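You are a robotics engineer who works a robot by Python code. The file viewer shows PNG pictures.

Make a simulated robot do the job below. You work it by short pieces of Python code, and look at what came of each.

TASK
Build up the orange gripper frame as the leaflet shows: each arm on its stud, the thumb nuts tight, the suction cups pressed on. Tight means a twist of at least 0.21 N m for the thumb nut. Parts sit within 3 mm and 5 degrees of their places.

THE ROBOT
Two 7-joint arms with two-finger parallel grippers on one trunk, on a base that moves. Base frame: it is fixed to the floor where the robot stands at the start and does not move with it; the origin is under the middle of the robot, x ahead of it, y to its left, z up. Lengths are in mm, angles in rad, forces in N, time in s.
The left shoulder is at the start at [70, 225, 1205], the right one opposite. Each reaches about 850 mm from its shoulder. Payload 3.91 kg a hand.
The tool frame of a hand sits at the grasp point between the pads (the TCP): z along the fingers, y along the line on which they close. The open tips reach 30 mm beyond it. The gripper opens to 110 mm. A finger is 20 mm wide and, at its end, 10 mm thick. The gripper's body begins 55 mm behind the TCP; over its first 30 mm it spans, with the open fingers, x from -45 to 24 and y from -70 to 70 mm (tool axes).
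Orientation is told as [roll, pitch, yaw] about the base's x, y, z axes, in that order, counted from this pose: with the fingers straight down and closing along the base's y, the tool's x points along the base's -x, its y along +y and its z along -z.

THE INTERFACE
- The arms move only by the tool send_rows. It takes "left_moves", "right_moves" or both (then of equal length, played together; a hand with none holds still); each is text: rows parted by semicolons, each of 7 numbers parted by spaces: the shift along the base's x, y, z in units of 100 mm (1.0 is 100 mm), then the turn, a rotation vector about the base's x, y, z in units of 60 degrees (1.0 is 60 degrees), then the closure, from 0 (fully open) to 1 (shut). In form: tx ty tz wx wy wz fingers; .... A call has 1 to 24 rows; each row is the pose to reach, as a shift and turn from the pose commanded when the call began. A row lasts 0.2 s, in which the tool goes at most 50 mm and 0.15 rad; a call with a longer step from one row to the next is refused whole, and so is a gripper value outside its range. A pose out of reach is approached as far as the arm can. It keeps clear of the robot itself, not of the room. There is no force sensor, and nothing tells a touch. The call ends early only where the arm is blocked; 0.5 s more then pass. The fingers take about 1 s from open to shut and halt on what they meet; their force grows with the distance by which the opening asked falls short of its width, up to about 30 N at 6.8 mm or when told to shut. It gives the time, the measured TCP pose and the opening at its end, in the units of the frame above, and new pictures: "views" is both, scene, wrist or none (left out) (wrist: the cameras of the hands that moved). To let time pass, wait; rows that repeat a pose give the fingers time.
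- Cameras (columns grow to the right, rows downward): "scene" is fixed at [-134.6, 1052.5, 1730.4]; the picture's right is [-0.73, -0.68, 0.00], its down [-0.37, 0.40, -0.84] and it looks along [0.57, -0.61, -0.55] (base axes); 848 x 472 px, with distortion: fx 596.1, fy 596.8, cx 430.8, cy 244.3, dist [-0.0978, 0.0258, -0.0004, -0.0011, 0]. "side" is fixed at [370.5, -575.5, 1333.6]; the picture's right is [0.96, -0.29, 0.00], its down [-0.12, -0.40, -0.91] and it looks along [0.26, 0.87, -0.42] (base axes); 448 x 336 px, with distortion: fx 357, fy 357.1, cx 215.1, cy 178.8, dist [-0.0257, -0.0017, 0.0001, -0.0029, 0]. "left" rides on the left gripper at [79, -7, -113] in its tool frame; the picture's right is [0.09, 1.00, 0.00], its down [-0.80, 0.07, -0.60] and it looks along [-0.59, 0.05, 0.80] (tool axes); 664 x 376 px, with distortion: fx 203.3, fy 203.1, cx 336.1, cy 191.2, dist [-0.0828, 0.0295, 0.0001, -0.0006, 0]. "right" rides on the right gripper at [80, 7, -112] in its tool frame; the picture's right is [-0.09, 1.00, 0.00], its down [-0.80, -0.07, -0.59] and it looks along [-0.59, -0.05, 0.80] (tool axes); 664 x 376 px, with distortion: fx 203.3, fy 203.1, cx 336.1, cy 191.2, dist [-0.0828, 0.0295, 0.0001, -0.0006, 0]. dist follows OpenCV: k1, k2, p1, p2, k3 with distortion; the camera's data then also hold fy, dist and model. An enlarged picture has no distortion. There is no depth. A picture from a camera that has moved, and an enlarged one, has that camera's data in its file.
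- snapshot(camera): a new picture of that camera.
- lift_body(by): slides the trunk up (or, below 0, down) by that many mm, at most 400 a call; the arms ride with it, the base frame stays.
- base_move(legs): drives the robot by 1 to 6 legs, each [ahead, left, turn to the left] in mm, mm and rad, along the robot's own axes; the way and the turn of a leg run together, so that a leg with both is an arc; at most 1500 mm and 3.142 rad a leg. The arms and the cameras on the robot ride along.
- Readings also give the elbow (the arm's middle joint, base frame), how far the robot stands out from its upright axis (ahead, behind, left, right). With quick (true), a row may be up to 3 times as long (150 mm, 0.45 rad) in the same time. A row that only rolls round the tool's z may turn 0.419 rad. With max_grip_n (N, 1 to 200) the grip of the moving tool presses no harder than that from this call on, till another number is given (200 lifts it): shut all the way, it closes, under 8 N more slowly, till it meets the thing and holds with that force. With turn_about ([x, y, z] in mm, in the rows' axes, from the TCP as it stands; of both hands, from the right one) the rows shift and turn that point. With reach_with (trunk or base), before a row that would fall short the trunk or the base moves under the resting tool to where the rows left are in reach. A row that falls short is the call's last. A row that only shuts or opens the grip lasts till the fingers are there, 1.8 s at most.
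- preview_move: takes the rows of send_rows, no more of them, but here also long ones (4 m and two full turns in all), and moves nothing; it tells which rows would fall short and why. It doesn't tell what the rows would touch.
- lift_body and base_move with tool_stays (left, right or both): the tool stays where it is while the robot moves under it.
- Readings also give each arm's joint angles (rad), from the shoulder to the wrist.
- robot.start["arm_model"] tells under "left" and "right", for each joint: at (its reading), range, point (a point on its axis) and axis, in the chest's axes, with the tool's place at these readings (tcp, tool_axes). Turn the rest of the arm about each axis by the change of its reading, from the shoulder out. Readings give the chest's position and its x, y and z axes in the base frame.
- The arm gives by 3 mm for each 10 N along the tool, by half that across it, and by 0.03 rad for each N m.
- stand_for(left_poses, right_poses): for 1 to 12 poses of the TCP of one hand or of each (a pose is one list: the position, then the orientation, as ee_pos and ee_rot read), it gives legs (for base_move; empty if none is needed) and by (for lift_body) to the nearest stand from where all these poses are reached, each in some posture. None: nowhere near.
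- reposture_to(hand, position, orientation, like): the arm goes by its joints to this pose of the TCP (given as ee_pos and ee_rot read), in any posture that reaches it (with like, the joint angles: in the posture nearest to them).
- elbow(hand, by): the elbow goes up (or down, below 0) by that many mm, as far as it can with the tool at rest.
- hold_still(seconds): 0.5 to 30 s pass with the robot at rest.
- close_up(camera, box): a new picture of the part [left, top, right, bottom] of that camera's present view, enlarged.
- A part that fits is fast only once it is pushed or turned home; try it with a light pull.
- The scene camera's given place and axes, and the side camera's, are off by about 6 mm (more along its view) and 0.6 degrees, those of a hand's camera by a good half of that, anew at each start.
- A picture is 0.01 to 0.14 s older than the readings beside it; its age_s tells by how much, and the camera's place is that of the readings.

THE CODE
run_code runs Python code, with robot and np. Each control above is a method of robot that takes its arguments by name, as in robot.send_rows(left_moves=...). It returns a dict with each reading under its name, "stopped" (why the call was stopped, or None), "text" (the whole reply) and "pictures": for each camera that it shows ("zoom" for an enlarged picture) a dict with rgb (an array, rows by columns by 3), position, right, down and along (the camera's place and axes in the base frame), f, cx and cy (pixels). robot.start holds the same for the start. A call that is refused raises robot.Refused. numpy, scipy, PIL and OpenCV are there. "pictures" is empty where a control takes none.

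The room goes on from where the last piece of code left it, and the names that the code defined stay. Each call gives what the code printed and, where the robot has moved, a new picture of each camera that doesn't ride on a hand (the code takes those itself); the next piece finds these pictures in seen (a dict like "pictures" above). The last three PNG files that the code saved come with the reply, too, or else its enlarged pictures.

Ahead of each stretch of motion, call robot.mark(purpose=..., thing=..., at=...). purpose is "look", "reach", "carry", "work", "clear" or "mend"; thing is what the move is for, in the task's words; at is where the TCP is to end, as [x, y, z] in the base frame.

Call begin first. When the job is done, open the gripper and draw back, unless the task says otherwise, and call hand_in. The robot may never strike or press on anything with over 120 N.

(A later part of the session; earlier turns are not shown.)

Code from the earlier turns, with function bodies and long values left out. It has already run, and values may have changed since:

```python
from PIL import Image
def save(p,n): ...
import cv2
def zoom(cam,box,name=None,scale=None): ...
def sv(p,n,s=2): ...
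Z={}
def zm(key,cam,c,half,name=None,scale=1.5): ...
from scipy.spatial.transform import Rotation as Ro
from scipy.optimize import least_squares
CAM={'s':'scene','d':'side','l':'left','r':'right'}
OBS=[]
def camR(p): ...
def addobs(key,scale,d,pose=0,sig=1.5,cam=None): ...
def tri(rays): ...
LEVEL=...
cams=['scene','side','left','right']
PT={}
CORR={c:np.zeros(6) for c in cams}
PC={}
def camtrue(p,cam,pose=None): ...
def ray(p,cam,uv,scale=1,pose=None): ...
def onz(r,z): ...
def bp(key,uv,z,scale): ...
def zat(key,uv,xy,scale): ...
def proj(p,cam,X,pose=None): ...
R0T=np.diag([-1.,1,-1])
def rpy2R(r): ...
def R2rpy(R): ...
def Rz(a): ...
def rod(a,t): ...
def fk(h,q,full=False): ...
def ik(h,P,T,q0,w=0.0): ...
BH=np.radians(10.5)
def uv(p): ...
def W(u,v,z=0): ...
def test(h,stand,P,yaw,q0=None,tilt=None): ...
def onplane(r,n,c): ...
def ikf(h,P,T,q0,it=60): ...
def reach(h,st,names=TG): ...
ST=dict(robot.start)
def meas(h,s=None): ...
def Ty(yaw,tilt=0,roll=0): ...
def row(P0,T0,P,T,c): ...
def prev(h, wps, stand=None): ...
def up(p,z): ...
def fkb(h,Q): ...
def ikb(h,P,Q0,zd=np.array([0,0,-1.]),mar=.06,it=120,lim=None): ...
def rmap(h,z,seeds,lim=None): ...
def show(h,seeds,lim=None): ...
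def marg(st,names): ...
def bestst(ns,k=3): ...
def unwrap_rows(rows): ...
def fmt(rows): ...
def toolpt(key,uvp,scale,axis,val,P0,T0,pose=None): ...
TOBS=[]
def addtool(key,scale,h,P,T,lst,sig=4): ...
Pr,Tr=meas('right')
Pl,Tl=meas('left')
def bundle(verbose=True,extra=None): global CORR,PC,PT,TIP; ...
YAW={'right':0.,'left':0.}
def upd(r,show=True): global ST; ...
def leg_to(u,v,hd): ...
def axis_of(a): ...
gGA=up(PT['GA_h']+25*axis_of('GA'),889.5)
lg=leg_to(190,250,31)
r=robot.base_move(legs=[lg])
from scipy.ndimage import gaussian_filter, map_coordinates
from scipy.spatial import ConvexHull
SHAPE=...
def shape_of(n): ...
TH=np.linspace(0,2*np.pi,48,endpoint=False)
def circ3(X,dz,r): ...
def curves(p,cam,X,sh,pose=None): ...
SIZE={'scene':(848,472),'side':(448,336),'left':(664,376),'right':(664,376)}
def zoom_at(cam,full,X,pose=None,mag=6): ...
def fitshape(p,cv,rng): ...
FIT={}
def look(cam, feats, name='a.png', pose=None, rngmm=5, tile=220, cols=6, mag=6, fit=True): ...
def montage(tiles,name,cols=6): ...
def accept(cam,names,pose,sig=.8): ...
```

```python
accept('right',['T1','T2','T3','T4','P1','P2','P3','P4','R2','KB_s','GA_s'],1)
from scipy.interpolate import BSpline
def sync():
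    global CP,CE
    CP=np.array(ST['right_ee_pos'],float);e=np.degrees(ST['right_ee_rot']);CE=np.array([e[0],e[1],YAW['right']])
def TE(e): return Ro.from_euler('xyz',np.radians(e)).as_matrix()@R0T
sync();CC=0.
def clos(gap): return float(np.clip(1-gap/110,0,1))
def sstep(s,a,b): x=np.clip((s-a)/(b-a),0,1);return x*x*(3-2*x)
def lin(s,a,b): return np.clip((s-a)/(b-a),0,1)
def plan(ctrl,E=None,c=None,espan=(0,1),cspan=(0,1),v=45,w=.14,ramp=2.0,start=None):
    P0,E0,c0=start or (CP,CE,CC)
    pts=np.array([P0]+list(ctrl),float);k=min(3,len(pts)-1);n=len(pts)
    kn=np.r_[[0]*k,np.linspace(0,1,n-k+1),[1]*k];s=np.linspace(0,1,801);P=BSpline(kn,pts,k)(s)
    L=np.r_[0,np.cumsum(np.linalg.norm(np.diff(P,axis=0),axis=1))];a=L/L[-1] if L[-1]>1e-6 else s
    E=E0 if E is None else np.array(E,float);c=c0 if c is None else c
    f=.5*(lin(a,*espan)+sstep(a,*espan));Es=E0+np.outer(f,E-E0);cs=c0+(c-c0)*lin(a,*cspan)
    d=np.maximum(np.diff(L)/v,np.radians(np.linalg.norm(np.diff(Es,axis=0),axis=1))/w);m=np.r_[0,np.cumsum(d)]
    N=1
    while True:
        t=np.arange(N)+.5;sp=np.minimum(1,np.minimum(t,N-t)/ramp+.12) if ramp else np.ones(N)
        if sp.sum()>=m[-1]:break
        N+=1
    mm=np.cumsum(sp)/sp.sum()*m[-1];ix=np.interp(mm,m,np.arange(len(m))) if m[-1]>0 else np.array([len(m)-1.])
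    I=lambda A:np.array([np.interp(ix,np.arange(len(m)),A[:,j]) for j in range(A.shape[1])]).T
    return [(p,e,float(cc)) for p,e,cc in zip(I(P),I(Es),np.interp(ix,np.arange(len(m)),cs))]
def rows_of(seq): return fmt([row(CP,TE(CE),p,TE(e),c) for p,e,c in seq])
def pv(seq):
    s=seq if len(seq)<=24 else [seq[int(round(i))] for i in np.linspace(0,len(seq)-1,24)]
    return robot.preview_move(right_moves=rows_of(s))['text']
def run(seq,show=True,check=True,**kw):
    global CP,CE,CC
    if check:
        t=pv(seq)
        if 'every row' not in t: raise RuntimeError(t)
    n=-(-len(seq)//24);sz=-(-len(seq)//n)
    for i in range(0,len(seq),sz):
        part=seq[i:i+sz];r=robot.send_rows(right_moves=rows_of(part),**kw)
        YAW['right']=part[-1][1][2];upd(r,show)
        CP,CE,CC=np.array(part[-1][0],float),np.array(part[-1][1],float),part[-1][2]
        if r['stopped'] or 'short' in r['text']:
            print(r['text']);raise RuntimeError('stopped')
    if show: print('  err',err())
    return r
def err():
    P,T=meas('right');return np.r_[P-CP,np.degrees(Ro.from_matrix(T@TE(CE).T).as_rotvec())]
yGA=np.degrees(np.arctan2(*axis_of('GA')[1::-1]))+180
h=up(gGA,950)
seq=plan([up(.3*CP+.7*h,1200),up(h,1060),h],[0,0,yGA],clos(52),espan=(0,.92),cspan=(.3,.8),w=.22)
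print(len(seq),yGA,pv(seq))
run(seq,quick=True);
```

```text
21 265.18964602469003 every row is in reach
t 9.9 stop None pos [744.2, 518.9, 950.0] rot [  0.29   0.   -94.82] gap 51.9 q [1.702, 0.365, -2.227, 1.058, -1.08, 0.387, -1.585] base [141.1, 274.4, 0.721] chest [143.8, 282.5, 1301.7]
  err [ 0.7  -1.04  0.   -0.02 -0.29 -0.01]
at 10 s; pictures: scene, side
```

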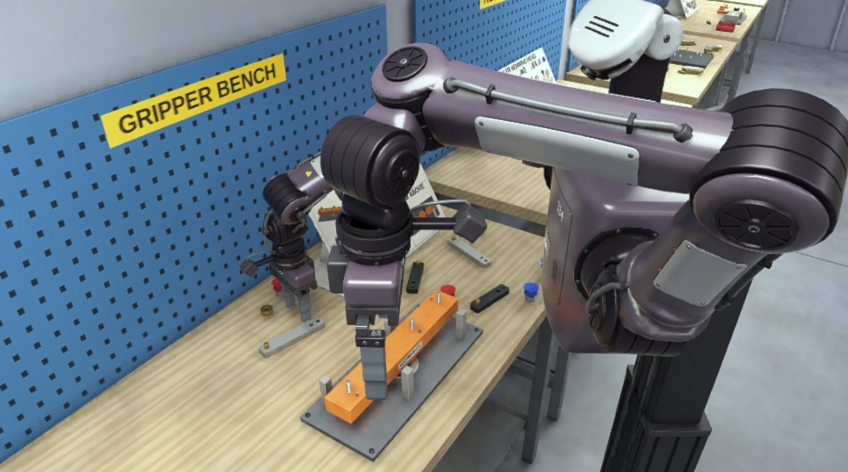

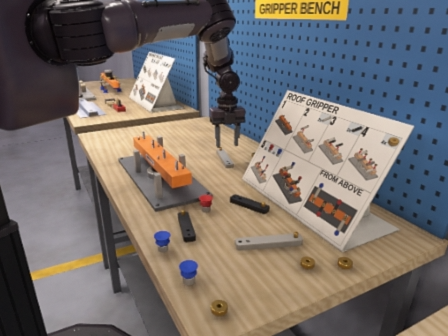

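```python
SHAPE['s']=dict(hull=[(0,3.9),(-1,4.9),(-11.6,4.9)])
t=look('right',['T1','T2','T3','T4','P1','P2','P3','P4','R1','N1','GA_h','GA_p','GA_s'],rngmm=6,cols=7,tile=190)
sv(robot.snapshot(camera='right')['pictures']['right'],'b.png')
zm('r6','right',(330,155),75,'c.png',2);
```

```text
T1 outside
P1 outside
r6 (377, 664, 3) 879.7 359.2 351.1
at 10 s; pictures: a.png, b.png, c.png
```

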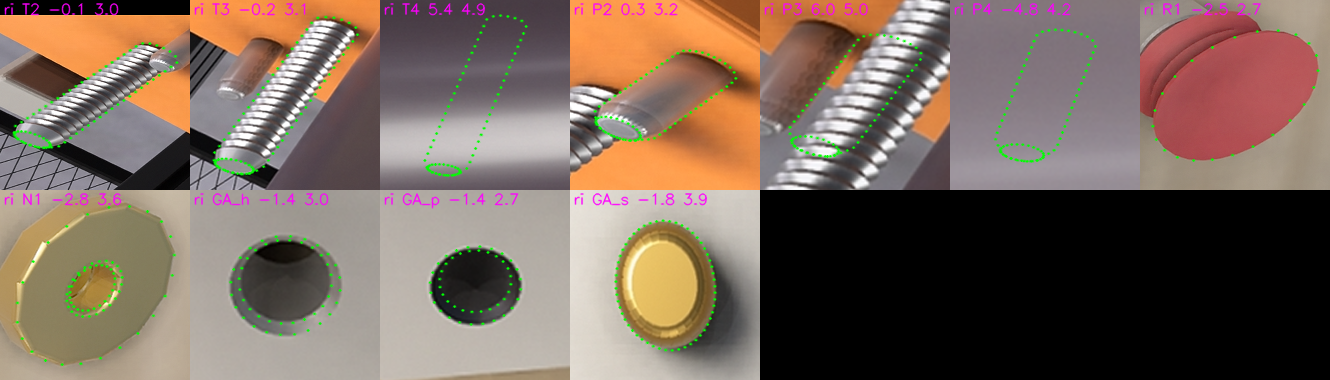

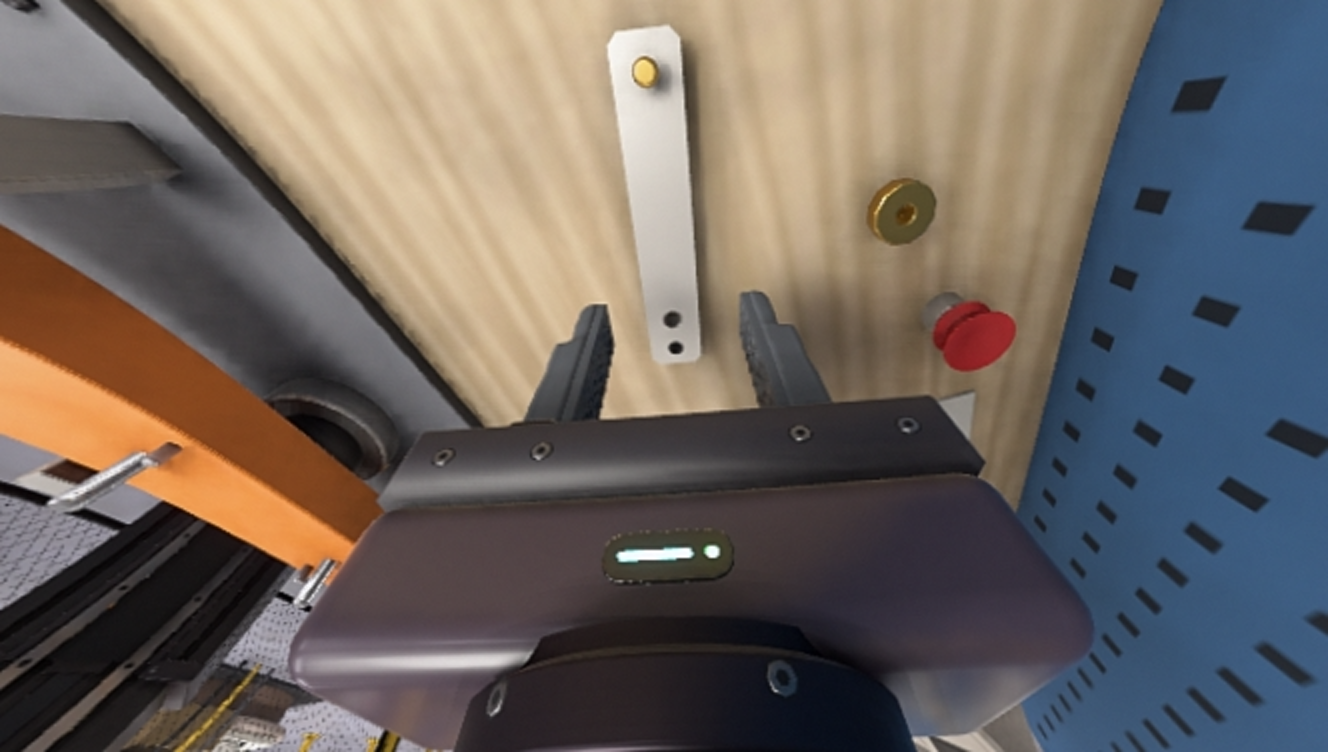

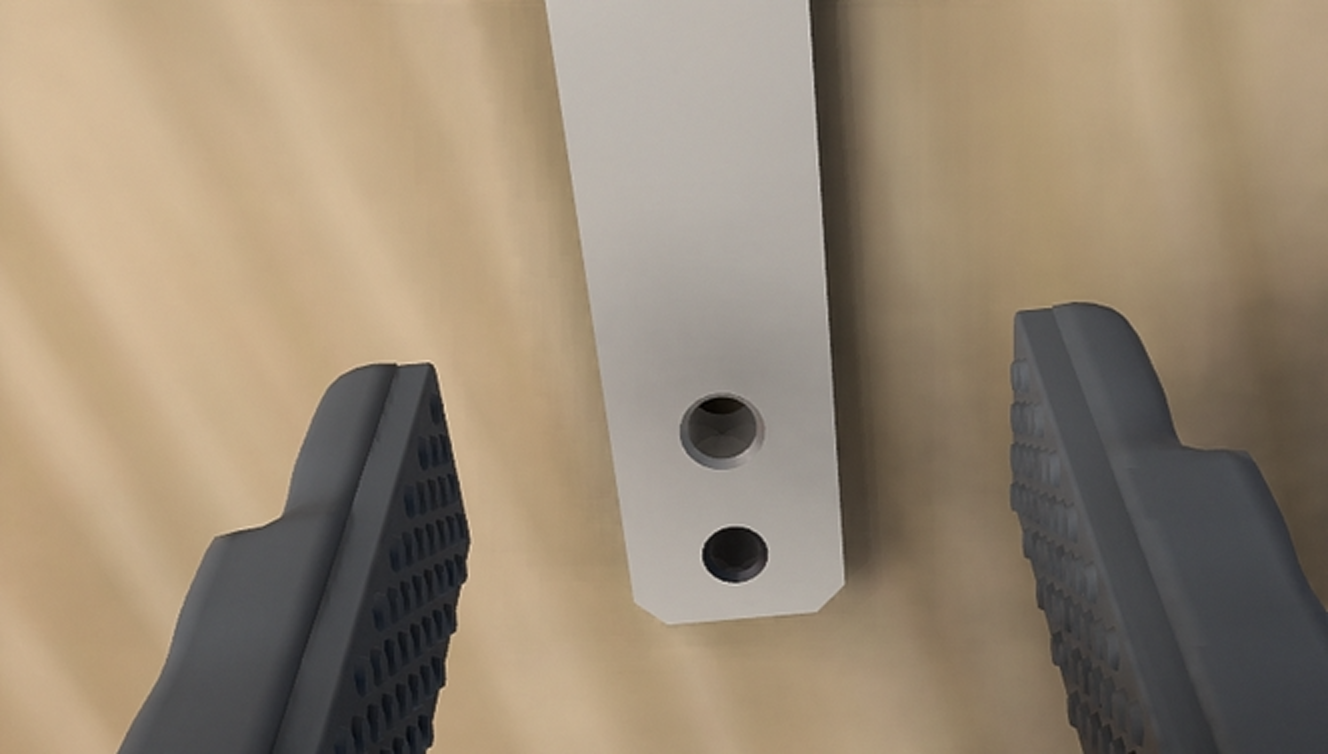

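```python
accept('right',['R1','N1','GA_h','GA_p','GA_s'],2,sig=1.2);accept('right',['T2','T3','P2'],2,sig=3)
Pr,Tr=meas('right');g=ST['right_finger_gap']/2
addtool('r6',2,'right',Pr,Tr,[((433,363),(1,-g,0)),((1016,311),(1,g,0))])
bundle()
def toolpose(pose):
    # true TCP pose (in the world of the fit) from the camera's fitted pose
    P,T=meas('right');p=robot.snapshot(camera='right')['pictures']['right']
    o0,R0_=camtrue(p,'right');o1,R1_=camtrue(p,'right',pose);D=R1_@R0_.T
    return o1+D@(P-o0),D@T
P,T=toolpose(2);print(P,np.degrees(R2rpy(T)),CP)
zm('s7','scene',(300,320),70,'a.png');zm('d7','side',(228,145),38,'b.png',2);
```

```text
rms 0.41816374988217314 tip [ 9.31 29.75  0.32] 0.6184287817394319
scene [ 1.78 -1.83  5.36] [0.29 0.2  0.04]
side [0.79 4.46 1.7 ] [0.04 0.15 0.07]
left [-0.67 -4.24 -1.47] [-0.01 -0.29 -0.55]
right [-1.6   6.01 -4.07] [-0.12  0.03  0.28]
('left', 0) [ 0.02  0.18 -0.22] [-0.05 -0.06 -0.05]
('right', 0) [-0.01 -0.1   0.06] [ 0.02  0.01 -0.02]
('right', 1) [-0.34 -0.78  0.55] [ 0.01 -0.04  0.02]
('right', 2) [ 0.01 -0.93 -0.47] [0.05 0.03 0.11]
Bfl [540.69 656.35 872.45]; Bfr [609.76 286.21 872.38]; Bnl [395.32 629.39 872.47]; Bnr [464.43 257.69 872.51]; GA_h [740.  494.3 872.4]; GA_p [738.58 476.5  872.41]; GA_s [749.01 603.78 884.03]; GB_h [631.88  34.62 872.44]; GB_p [614.36  37.61 872.49]; GB_s [740.51  17.54 884.06]; KA_h [685.21 227.53 872.42]; KA_p [674.77 242.39 872.4 ]; KA_s [726.87 169.19 884.03]; KB_h [514.01 115.9  872.43]; KB_p [512.9   97.94 872.41]; KB_s [518.94 187.75 884.03]; N1 [857.89 530.94 873.48]; N2 [ 512.87 -133.04  873.44]; N3 [722.22 -68.15 873.45]; N4 [795.31 -91.75 873.48]; P1 [457.26 601.28 951.92]; P2 [510.92 509.62 951.91]; P3 [494.02 404.64 951.87]; P4 [547.62 313.17 951.88]; R1 [895.73 466.16 894.93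]; R2 [585.51 215.38 894.94]; T1 [474.98 604.53 967.81]; T2 [493.34 506.21 967.83]; T3 [511.62 407.94 967.84]; T4 [529.91 309.67 967.78]; U1 [448.98  77.17 894.93]; U2 [480.28 -40.1  894.91]; po1 [529.82 614.95 941.52]; po2 [438.18 496.36 941.53]; po3 [566.68 418.39 941.52]; po4 [474.8  299.83 941.52]; 
[744.5  520.   949.75] [  0.38   0.05 -94.89] [743.5  519.94 950.  ]
s7 (475, 848, 3) 3543.1 1209.7 -213.9
d7 (333, 448, 3) 2081.2 148.1 366.8
at 10 s; pictures: a.png, b.png
```

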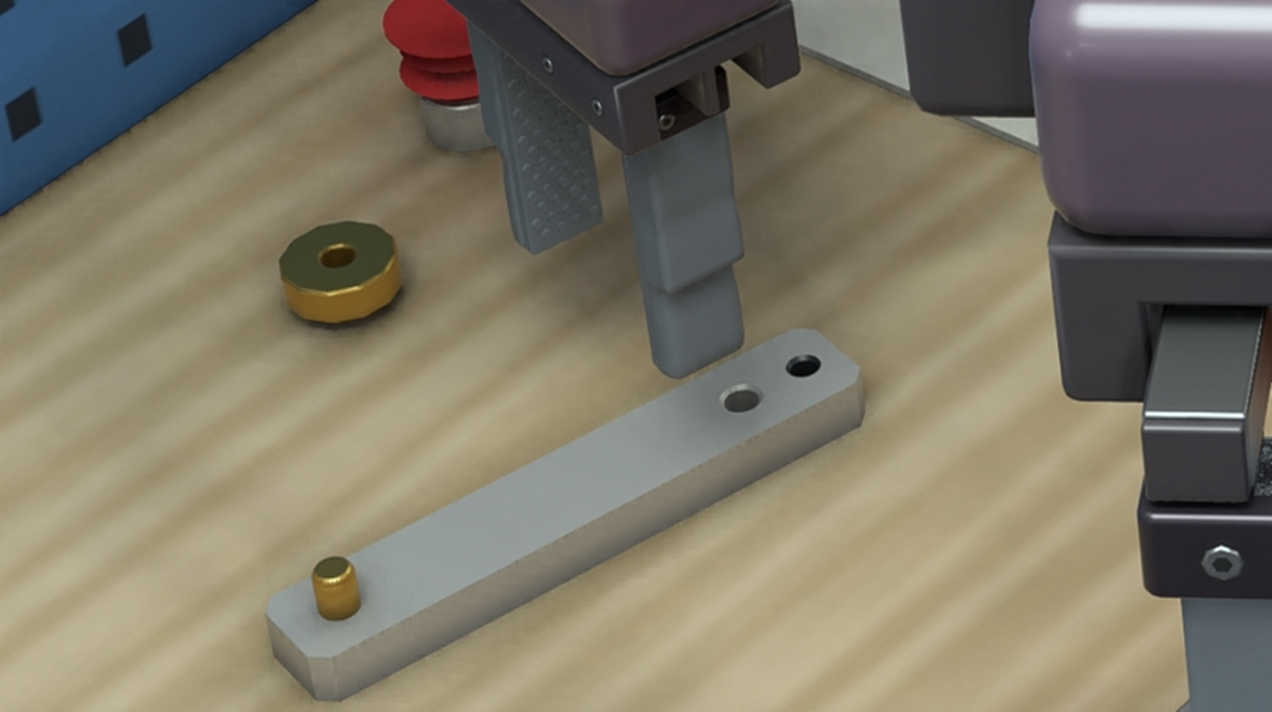

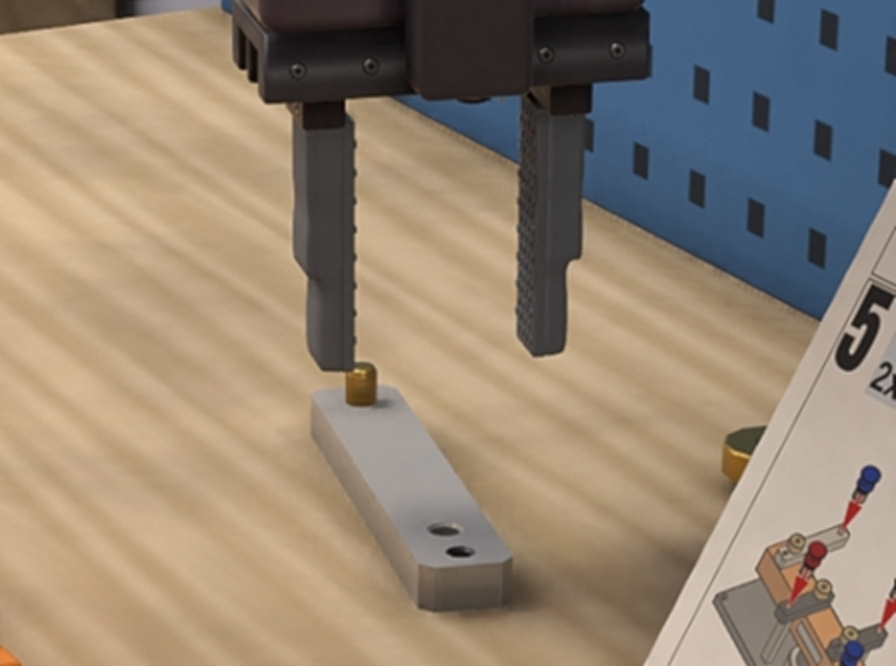

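```python
for key,sc in(('s7',1.5),('d7',2)):
    for sx in(1,-1):
        for sy in(1,-1):
            print(key,sx,sy,(proj(Z[key],CAM[key[0]],P+T@[sx*9.3,sy*(g+.3),29.75])[0]+.5)*sc-.5)
zt=PT['GA_h'][2]
for key,a,b,sc in[('s7',(334,657),(340,700),1.5),('s7',(308,657),(316,699),1.5),('d7',(434,568),(435,610),2),('d7',(503,565),(502,607),2),('s4',(354,236),(353,271),1.5),('d3',(103,419),(104,463),2.5)]:
    q=bp(key,a,zt,sc);print(zat(key,b,q,sc)[2])
a=bp('s1',(502,592),941.5,1.5);print('stud base',zat('s1',(495,416),PT['T1'],1.5),zat('s2',(474,436),PT['T3'],1.5))
```

```text
s7 1 1 [528.39 251.38]
s7 1 -1 [645.57 358.05]
s7 -1 1 [595.83 218.78]
s7 -1 -1 [713.78 323.71]
d7 1 1 [513.48 327.97]
d7 1 -1 [340.72 341.27]
d7 -1 1 [529.54 348.59]
d7 -1 -1 [354.55 362.24]
859.0943779188754
859.2609500149312
859.346609225013
859.3209228030604
860.0951859913939
858.7550630118052
stud base [475.21 604.85 941.84] [511.62 407.94 942.22]
at 10 s; pictures: none, as the robot has not moved
```

```python
POSE={('left',0):meas('left',robot.start),('right',0):meas('right',robot.start),('right',1):(np.array([430.4,521.1,1354.7]),rpy2R([-0.004,0.001,0.721])),('right',2):meas('right')}
PC={};TP={};NP=2;FOBS=[]
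def newpose():
    global NP
    NP+=1;POSE[('right',NP)]=meas('right');return NP
def toolpose(k,h='right'):
    P,T=POSE[(h,k)];c=PC.get((h,k),np.zeros(6));return P+c[:3],Ro.from_rotvec(c[3:]).as_matrix()@T
def camtrue(p,cam,pose=None):
    c=CORR[cam];R=camR(p);o=np.array(p['position'],float)+R@c[:3];R=R@Ro.from_rotvec(c[3:]).as_matrix()
    if (cam,pose) in PC:
        d=PC[(cam,pose)];P=POSE[(cam,pose)][0];D=Ro.from_rotvec(d[3:]).as_matrix();o=P+d[:3]+D@(o-P);R=D@R
    return o,R
def addtip(key,scale,pose,lst,sig=3):
    p=Z[key]
    for (u,v),X in lst:
        u=(u+.5)/scale-.5; v=(v+.5)/scale-.5
        FOBS.append(dict(cam=CAM[key[0]],pose=pose,pos=np.array(p['position']),R=camR(p),x=(u-p['cx'])/p['f'],y=(v-p['cy'])/p['f'],X=np.array(X,float),s=sig/scale/p['f'],key=key))
addtip('s7',1.5,2,[((533,254),(1,g,0)),((603,220),(-1,g,0))],2)
addtip('d7',2,2,[((354,371),(-1,-g,0)),((531,356),(-1,g,0))],2.5)
EXTRA=[]
from scipy.sparse import lil_matrix
def bundle(show=(),cam_show=False):
    global PT,CORR,PC,TIP
    names=sorted({o['n'] for o in OBS}); poses=sorted(POSE)
    X0=[]
    for n in names:
        if n in PT: X0.append(PT[n]);continue
        rs=[(o['pos'],o['R']@[o['x'],o['y'],1]) for o in OBS if o['n']==n];X0.append(tri(rs))
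    ni={n:i for i,n in enumerate(names)};pi={p:i for i,p in enumerate(poses)}
    pP=np.array([POSE[p][0] for p in poses]+[np.zeros(3)]);pT=np.array([POSE[p][1] for p in poses]+[np.eye(3)])
    A=lambda L,k:np.array([o[k] for o in L])
    ALL=OBS+FOBS;nO=len(OBS)
    oc=np.array([cams.index(o['cam']) for o in ALL]);on=np.array([ni[o['n']] for o in OBS]);op=np.array([pi.get((o['cam'],o['pose']),-1) for o in ALL])
    ot=np.array([pi[('right',o['pose'])] if ('X' in o or o['n'][0]=='@') else -1 for o in ALL])
    oR=A(ALL,'R');oP=A(ALL,'pos');oxy=np.c_[A(ALL,'x'),A(ALL,'y')];osg=A(ALL,'s');fX=A(FOBS,'X')
    tc=np.array([cams.index(o['cam']) for o in TOBS]);tR=A(TOBS,'R');tP=A(TOBS,'pos');txy=np.c_[A(TOBS,'x'),A(TOBS,'y')];tsg=A(TOBS,'s');tX=A(TOBS,'X')
    pri=np.array([[4,4,6,.007,.007,.007]]*2+[[2.2,2.2,3.3,.004,.004,.004]]*2);ppri=np.array([.8,.8,.6,.002,.002,.002])
    def un(x): return x[:24].reshape(4,6),x[27:27+6*len(poses)].reshape(-1,6),x[27+6*len(poses):].reshape(-1,3)
    def res(x,only=False):
        C,Pp,X=un(x);Pz=np.vstack([Pp,np.zeros(6)]);D=Ro.from_rotvec(Pz[:,3:]).as_matrix();CR=Ro.from_rotvec(C[:,3:]).as_matrix()
        w,zt,dy=x[24:27];tipX=lambda t:np.c_[t[:,0]*w,t[:,1]+np.sign(t[:,1])*dy,zt+0*t[:,0]]
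        Y=np.vstack([X[on],tipX(fX)]);Y=(pP+Pz[:,:3])[ot]+np.einsum('nij,nj->ni',(D@pT)[ot],Y)
        Y=pP[op]+np.einsum('nji,nj->ni',D[op],Y-(pP+Pz[:,:3])[op])
        q=np.einsum('nji,nj->ni',CR[oc],np.einsum('nji,nj->ni',oR,Y-oP)-C[oc][:,:3])
        r=(q[:,:2]/q[:,2:]-oxy)/osg[:,None]
        q=np.einsum('nji,nj->ni',CR[tc],np.einsum('nji,nj->ni',tR,tipX(tX)-tP)-C[tc][:,:3])
        rt=(q[:,:2]/q[:,2:]-txy)/tsg[:,None]
        if only: return r,rt
        ex=[(w-9.5)/1,(zt-29.7)/.5,(dy-.4)/.6]
        for g_ in LEVEL:
            zs=np.array([X[ni[n],2] for n in g_ if n in ni]); ex+=list((zs-zs.mean())/.15) if len(zs) else []
        XD={n:X[i] for n,i in ni.items()}
        ex+=[(np.linalg.norm(XD['T1']-XD['T4'])-300)/.15]
        for f in EXTRA: ex+=list(f(XD))
        return np.r_[r.ravel(),rt.ravel(),(C/pri).ravel(),(Pp/ppri).ravel(),ex]
    x0=np.r_[np.array([CORR[c] for c in cams]).ravel(),TIP,np.ravel([PC.get(p,np.zeros(6)) for p in poses]),np.ravel(X0)]
    s=least_squares(res,x0,x_scale='jac',loss='soft_l1',f_scale=2.5,max_nfev=25)
    C,Pp,X=un(s.x); PT.update({n:X[i] for n,i in ni.items()});CORR={c:C[i] for i,c in enumerate(cams)};PC={p:Pp[i] for p,i in pi.items()};TIP=s.x[24:27]
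    r,rt=res(s.x,True); print('rms %.2f'%np.sqrt((r**2).mean()),'tip',TIP,'%.2f'%np.sqrt((rt**2).mean()))
    for o,e in zip(ALL,r):
        if np.abs(e).max()>2.5: print(' out',o['key'],o.get('n'),e)
    if cam_show:
        for c in cams: print(c,CORR[c][:3],np.degrees(CORR[c][3:]))
    for p in (poses if cam_show else poses[-2:]): print(p,PC[p][:3],np.degrees(PC[p][3:]))
    print('; '.join('%s %s'%(n,PT[n]) for n in show))
bundle(['GA_h','GA_p','GA_s','T1','P1','T4','po1'],True)
print(toolpose(2)[0],np.degrees(R2rpy(toolpose(2)[1])))
```

```text
rms 0.43 tip [ 9.44 29.84  0.86] 0.62
scene [ 2.12 -3.32  3.56] [0.27 0.2  0.03]
side [-0.15  3.07  1.  ] [0.05 0.17 0.06]
left [-0.74 -4.21 -3.1 ] [-0.06 -0.28 -0.54]
right [-1.64  6.23 -5.9 ] [-0.1   0.03  0.3 ]
('left', 0) [ 0.16 -0.01  0.65] [-0.08 -0.05  0.  ]
('right', 0) [ 0.11  0.03 -0.07] [-0.01 -0.01  0.03]
('right', 1) [ 0.17 -0.08 -0.38] [ 0.01 -0.01 -0.02]
('right', 2) [-0.45  0.23 -0.13] [ 0.03 -0.06 -0.06]
GA_h [739.37 494.46 874.2 ]; GA_p [737.94 476.67 874.21]; GA_s [748.38 603.88 885.83]; T1 [474.36 604.71 969.59]; P1 [456.63 601.47 953.69]; T4 [529.24 309.77 969.56]; po1 [529.2  615.15 943.29]
[743.75 519.13 949.87] [  0.34   0.03 -94.88]
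at 10 s; pictures: none, as the robot has not moved
```

```python
def aim(Pd,Ed,pose=None):
    P,T=toolpose(pose) if pose is not None else meas('right')
    D=T@TE(CE).T;e=np.degrees(R2rpy(D.T@TE(Ed)));e[2]+=360*round((Ed[2]-e[2])/360)
    return np.array(Pd)-(P-CP),e
def yaw_of(d): return np.degrees(np.arctan2(d[1],d[0]))
ZT=PT['GA_h'][2]-13.3
gGA=up(PT['GA_h']+25*axis_of('GA'),ZT+32.5);yGA=yaw_of(axis_of('GA'))+180
Pc,Ec=aim(gGA,[0,0,yGA],2);print(gGA,Pc,Ec)
robot.mark(purpose='reach',thing='grey arm',at=gGA.tolist())
seq=plan([up(Pc,925),Pc],Ec,clos(42),espan=(0,.6),v=22)
seq+=[(Pc,Ec,1.0)]
run(seq)
k=newpose()
t=look('right',['GA_h','GA_p','GA_s','N1','R1'],rngmm=3)
sv(robot.snapshot(camera='right')['pictures']['right'],'b.png')
zm('s7','scene',(300,325),70,'c.png');
```

```text
[741.41 519.38 893.4 ] [741.16 520.18 893.53] [ -0.34  -0.03 265.38]
t 12.3 stop None pos [739.5, 517.1, 894.2] rot [ -0.06  -0.29 -94.37] gap 0.2 q [1.557, 0.339, -2.183, 0.953, -1.044, 0.33, -1.637] base [141.1, 274.4, 0.721] chest [143.7, 282.5, 1301.9]
  err [-1.66 -3.08  0.67 -0.28 -0.26  0.25]
s7 (475, 848, 3) 3543.1 1209.7 -243.9
at 12 s; pictures: scene, side, a.png, b.png, c.png
```

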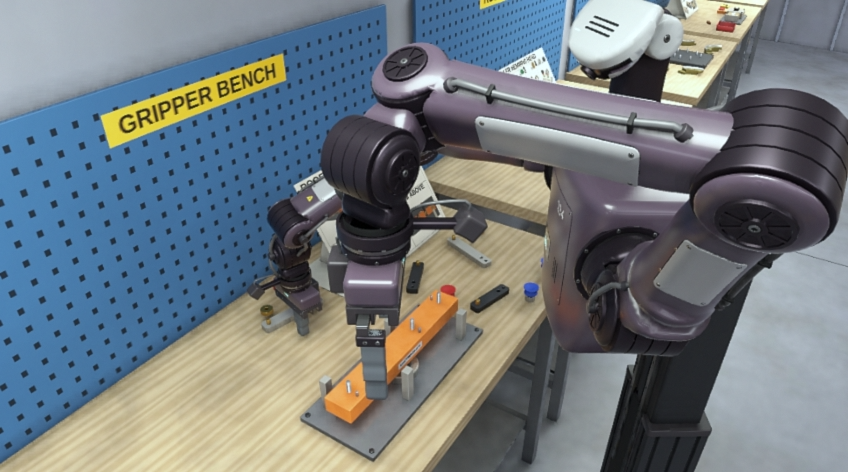

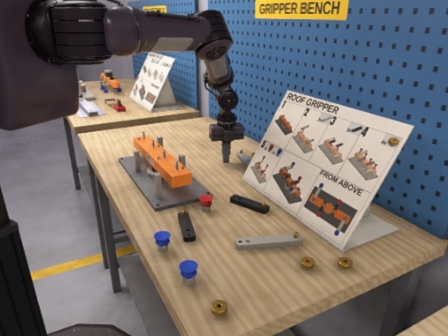

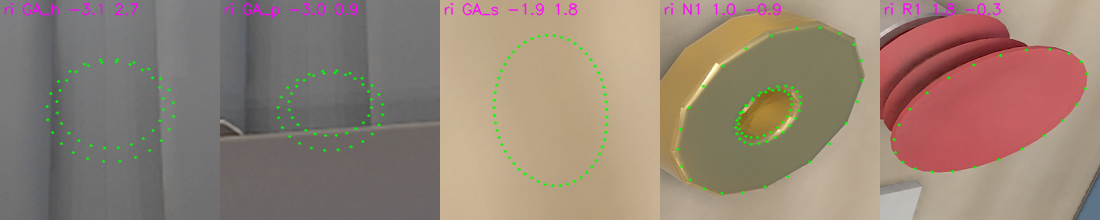

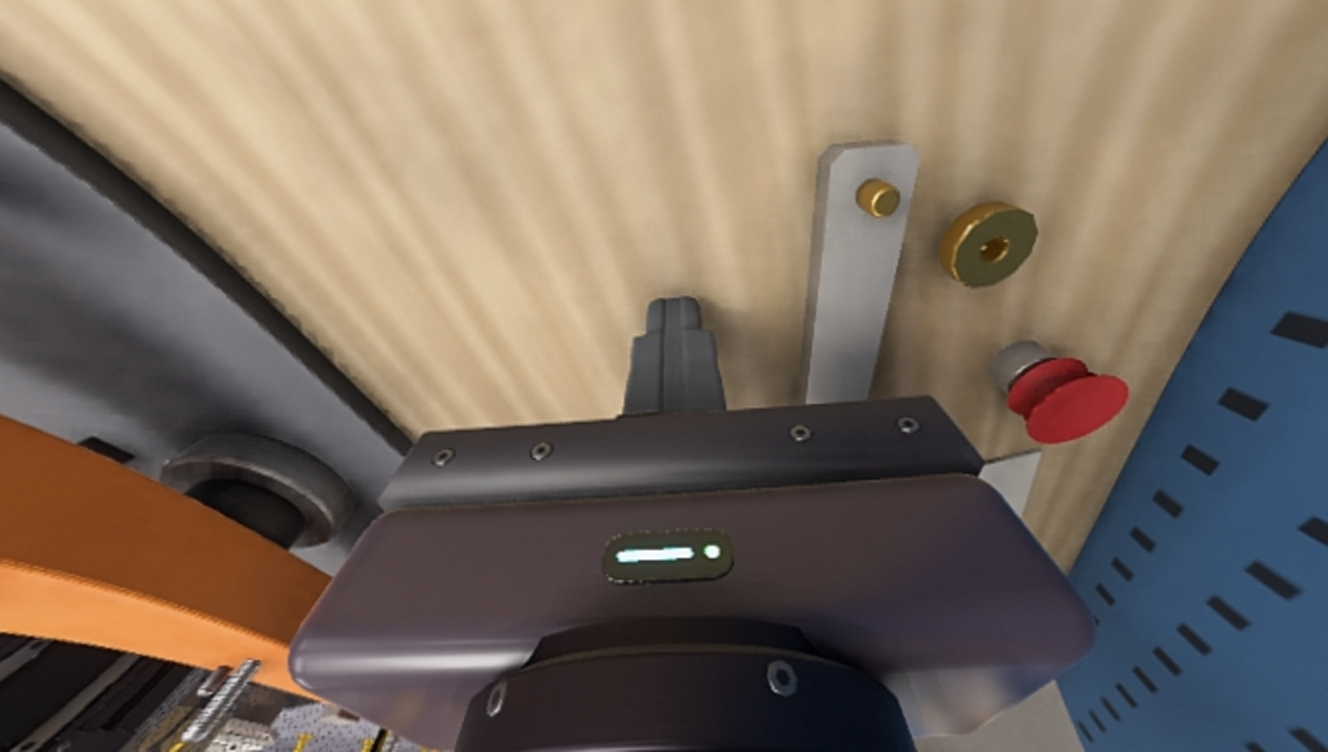

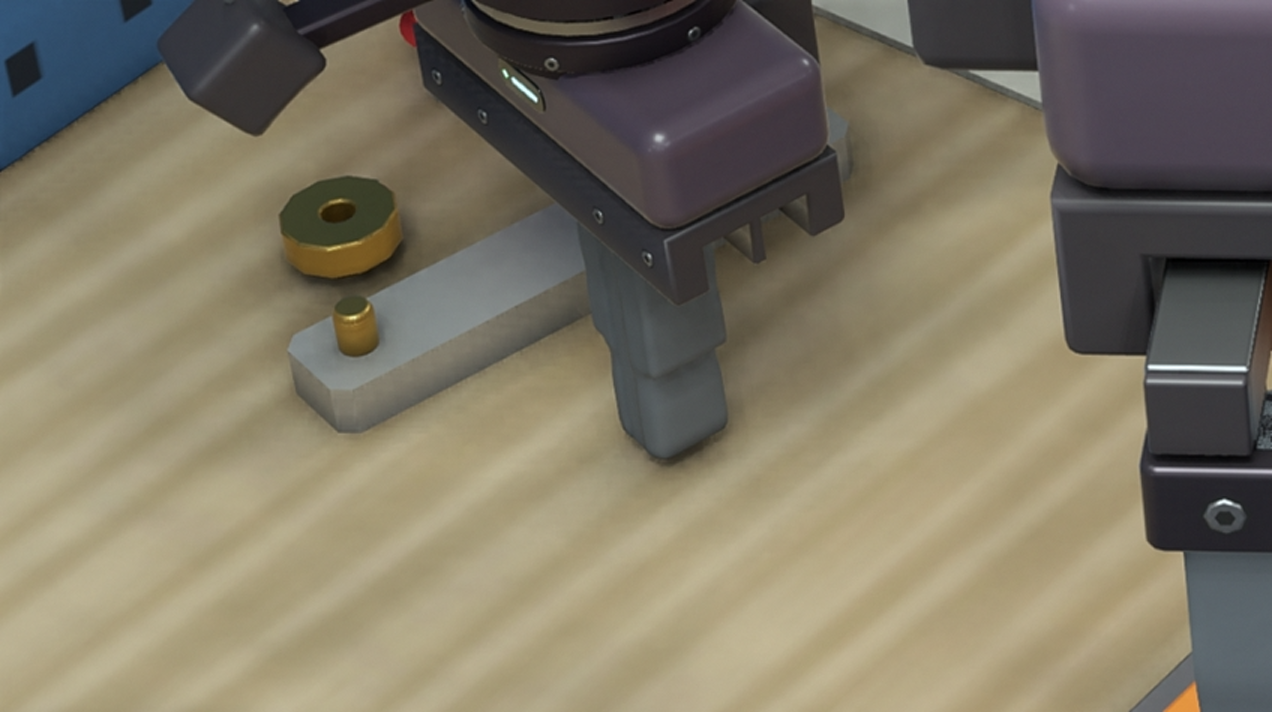

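```python
accept('right',['N1','R1'],k,sig=1.5)
full=robot.snapshot(camera='right')['pictures']['right']
s_new=tri([ray(full,'right',(883,202),2),ray(Z['s7'],'scene',(352,306),1.5)]);print(s_new,PT['GA_s'])
print([bp('s7',q,874.2,1.5) for q in [(289,349),(298,334),(332,390),(356,389),(849,124),(578,271)]])
zm('d7','side',(232,150),38,'b.png',2);zm('r7','right',(460,150),110,'a.png',2)
print(ST['text'])
```

```text
[809.33 557.79 887.5 ] [748.38 603.88 885.83]
[array([821.51, 569.44, 874.2 ]), array([824.72, 564.73, 874.2 ]), array([800.86, 570.94, 874.2 ]), array([796.9 , 566.75, 874.2 ]), array([791.52, 419.77, 874.2 ]), array([794.14, 503.25, 874.2 ])]
d7 (333, 448, 3) 2081.2 124.9 337.3
r7 (377, 664, 3) 574.9 -39.4 313.1
clock: 12.3
left_ee_pos: [217.7, 743.1, 1327.0]
left_ee_rot: [-0.002, 0.001, 0.72]
left_finger_gap: 110.0
left_joint angles: [0.072, 2.548, 0.403, 1.976, -1.438, 1.059, 2.234]
left_elbow: [-59.7, 614.0, 1553.5]
right_ee_pos: [739.5, 517.1, 894.2]
right_ee_rot: [-0.001, -0.005, -1.647]
right_finger_gap: 0.2
right_joint angles: [1.557, 0.339, -2.183, 0.953, -1.044, 0.33, -1.637]
right_elbow: [613.0, 286.3, 1287.5]
right joints allow a turn about the tool's z of: [5.061, -1.571]
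trunk travel left (down, up): [-799.0, 141.0]
robot x, y, heading: [141.1, 274.4, 0.721]
stands out: [694.0, 265.0, 465.0, 388.0]
chest position: [143.7, 282.5, 1301.9]
chest axes: [[0.7513, 0.6599, -0.004], [-0.6599, 0.7513, -0.0004], [0.0027, 0.003, 1.0]]
at 12 s; pictures: b.png, a.png
```

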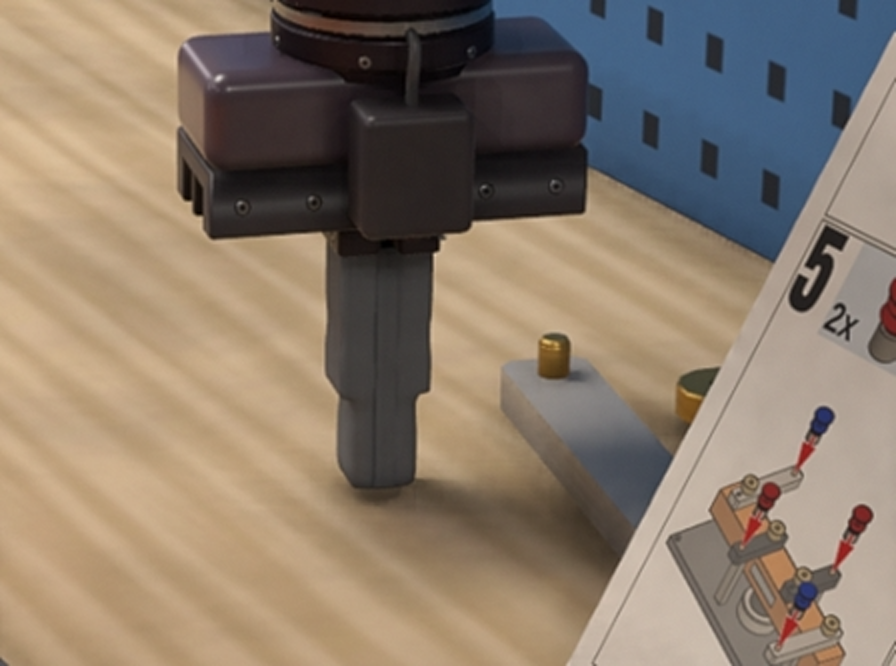

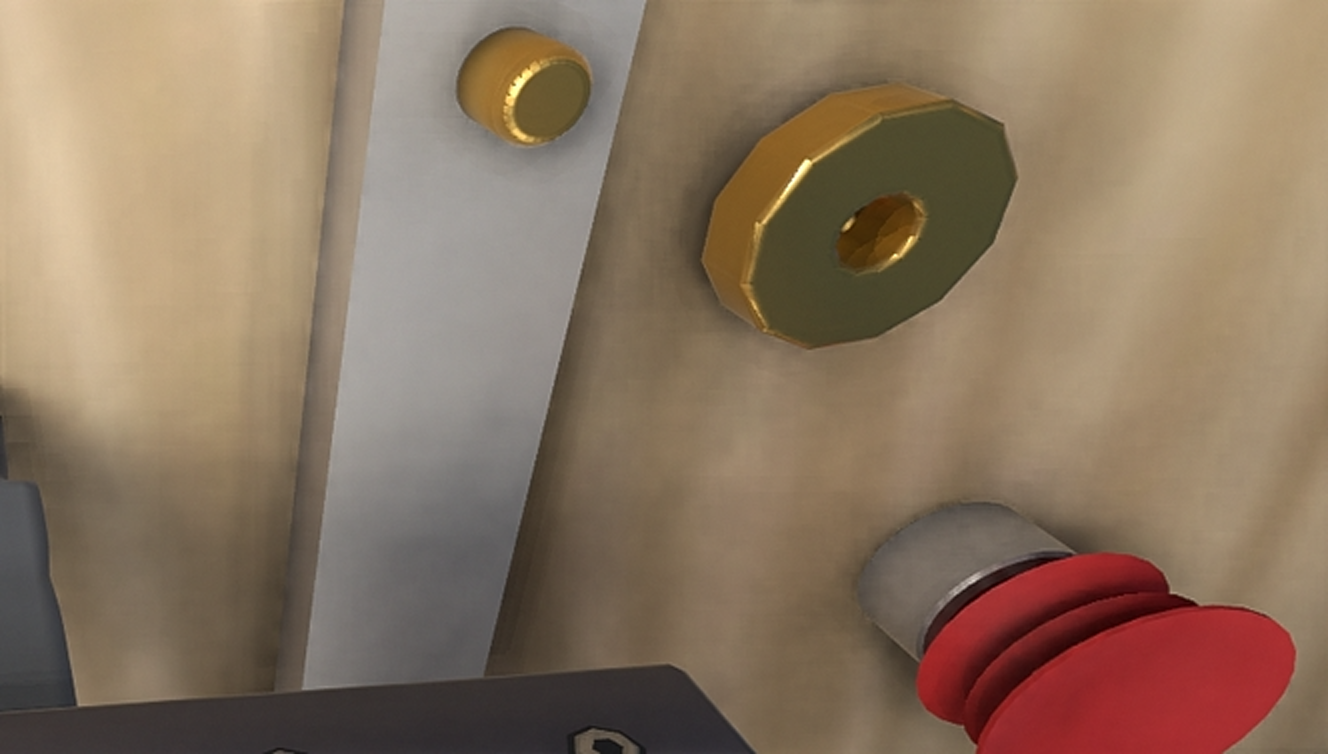

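```python
def relocate(a,s,yaw):
    # the part moved: keep old observations under another name
    global NREL
    NREL=globals().get('NREL',0)+1
    L=np.linalg.norm((PT[a+'_s']-PT[a+'_h'])[:2]);d=np.array([np.cos(np.radians(yaw)),np.sin(np.radians(yaw)),0])
    for f in '_h','_p','_s':
        old=a+f+'%d'%NREL;PT[old]=PT[a+f].copy()
        for o in OBS:
            if o['n']==a+f:o['n']=old
        LEVEL[7 if f=='_s' else 6].append(old)
    z=PT[a+'_h'][2];PT[a+'_s']=up(s,PT[a+'_s'][2]);PT[a+'_h']=up(s-L*d,z);PT[a+'_p']=up(s-(L+18)*d,z)
relocate('GA',s_new,86.4)
gGA=up(PT['GA_h']+27*axis_of('GA'),ZT+32.5);h=up(gGA,940)
robot.mark(purpose='mend',thing='grey arm',at=h.tolist())
seq=plan([up(CP,940),up((CP+h)/2,955),h],[0,0,266.4],clos(56),cspan=(.1,.8),v=25)
print(len(seq));run(seq)
k=newpose()
t=look('right',['GA_h','GA_p','GA_s','N1','R1'],rngmm=6)
sv(robot.snapshot(camera='right')['pictures']['right'],'b.png')
```

```text
6
t 14.4 stop None pos [802.5, 471.8, 939.8] rot [  0.11   0.   -93.85] gap 55.7 q [1.642, 0.438, -2.206, 0.897, -1.108, 0.412, -1.817] base [141.1, 274.4, 0.721] chest [145.1, 283.7, 1299.0]
  err [-1.63 -3.37 -0.2  -0.01 -0.11 -0.25]
at 14 s; pictures: scene, side, a.png, b.png
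```

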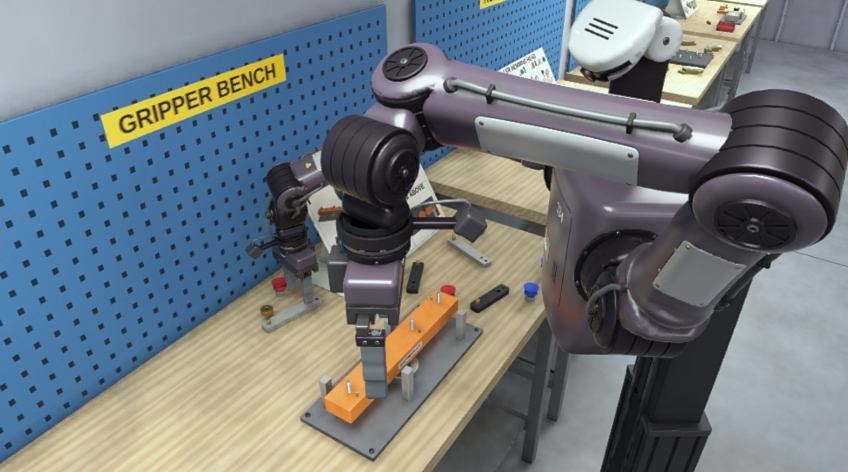

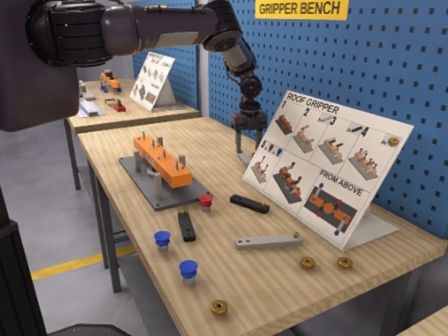

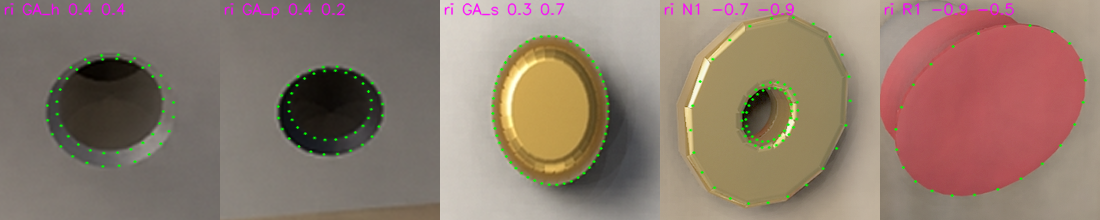

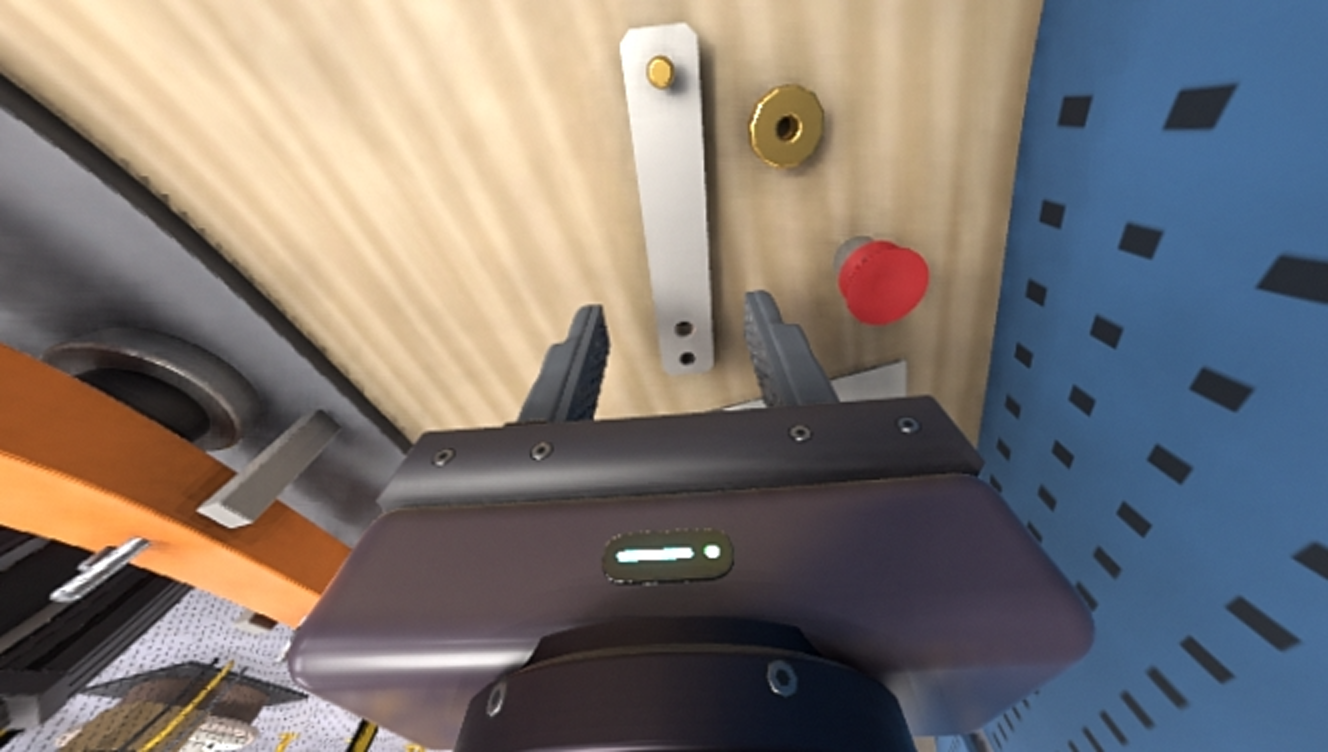

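```python
accept('right',['GA_h','GA_p','GA_s','N1','R1'],k,sig=1.5)
addobs('s7',1.5,dict(GA_s=(352,306)))
bundle(['GA_h','GA_p','GA_s','N1','R1'],True)
ZT=PT['GA_h'][2]-13.3
gGA=up(PT['GA_h']+25*axis_of('GA'),ZT+32.5);yGA=yaw_of(axis_of('GA'))+180
Pc,Ec=aim(gGA,[0,0,yGA],k);print(gGA,yGA,Pc,Ec)
robot.mark(purpose='reach',thing='grey arm',at=gGA.tolist())
seq=plan([up(Pc,922),Pc],Ec,clos(50),espan=(0,.6),v=14)
run(seq)
k=newpose()
t=look('right',['GA_h','GA_p','GA_s','N1','R1'],rngmm=4)
sv(robot.snapshot(camera='right')['pictures']['right'],'b.png')
```

```text
rms 0.43 tip [ 9.43 29.84  0.84] 0.62
scene [ 2.38 -3.58  3.46] [0.26 0.18 0.01]
side [0.07 2.87 1.43] [0.06 0.15 0.05]
left [-0.8  -4.22 -3.05] [-0.06 -0.26 -0.55]
right [-1.59  6.25 -5.79] [-0.09  0.02  0.29]
('left', 0) [0.14 0.08 0.71] [-0.07 -0.05  0.01]
('right', 0) [ 0.21  0.2  -0.03] [ 0.02 -0.03  0.05]
('right', 1) [ 0.06  0.04 -0.28] [ 0.02 -0.01 -0.01]
('right', 2) [-0.61  0.62  0.01] [ 0.03 -0.06 -0.03]
('right', 3) [-0.5  -0.41 -0.42] [ 0.04  0.04 -0.08]
('right', 4) [ 0.69 -0.33  0.07] [-0.02 -0.01  0.02]
GA_h [803.45 447.37 874.35]; GA_p [802.44 429.64 874.35]; GA_s [810.28 556.8  886.03]; N1 [856.98 531.54 875.33]; R1 [894.66 466.93 896.96]
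[804.99 472.32 893.55] 266.47168338008265 [805.93 476.02 893.68] [ -0.12   0.02 266.7 ]
t 15.8 stop None pos [806.0, 472.1, 892.9] rot [  0.06  -0.17 -93.33] gap 50.6 q [1.529, 0.368, -2.234, 0.752, -1.038, 0.443, -1.841] base [141.1, 274.4, 0.721] chest [145.0, 283.8, 1299.0]
  err [ 0.07 -3.92 -0.78 -0.21 -0.17 -0.03]
at 16 s; pictures: scene, side, a.png, b.png
```

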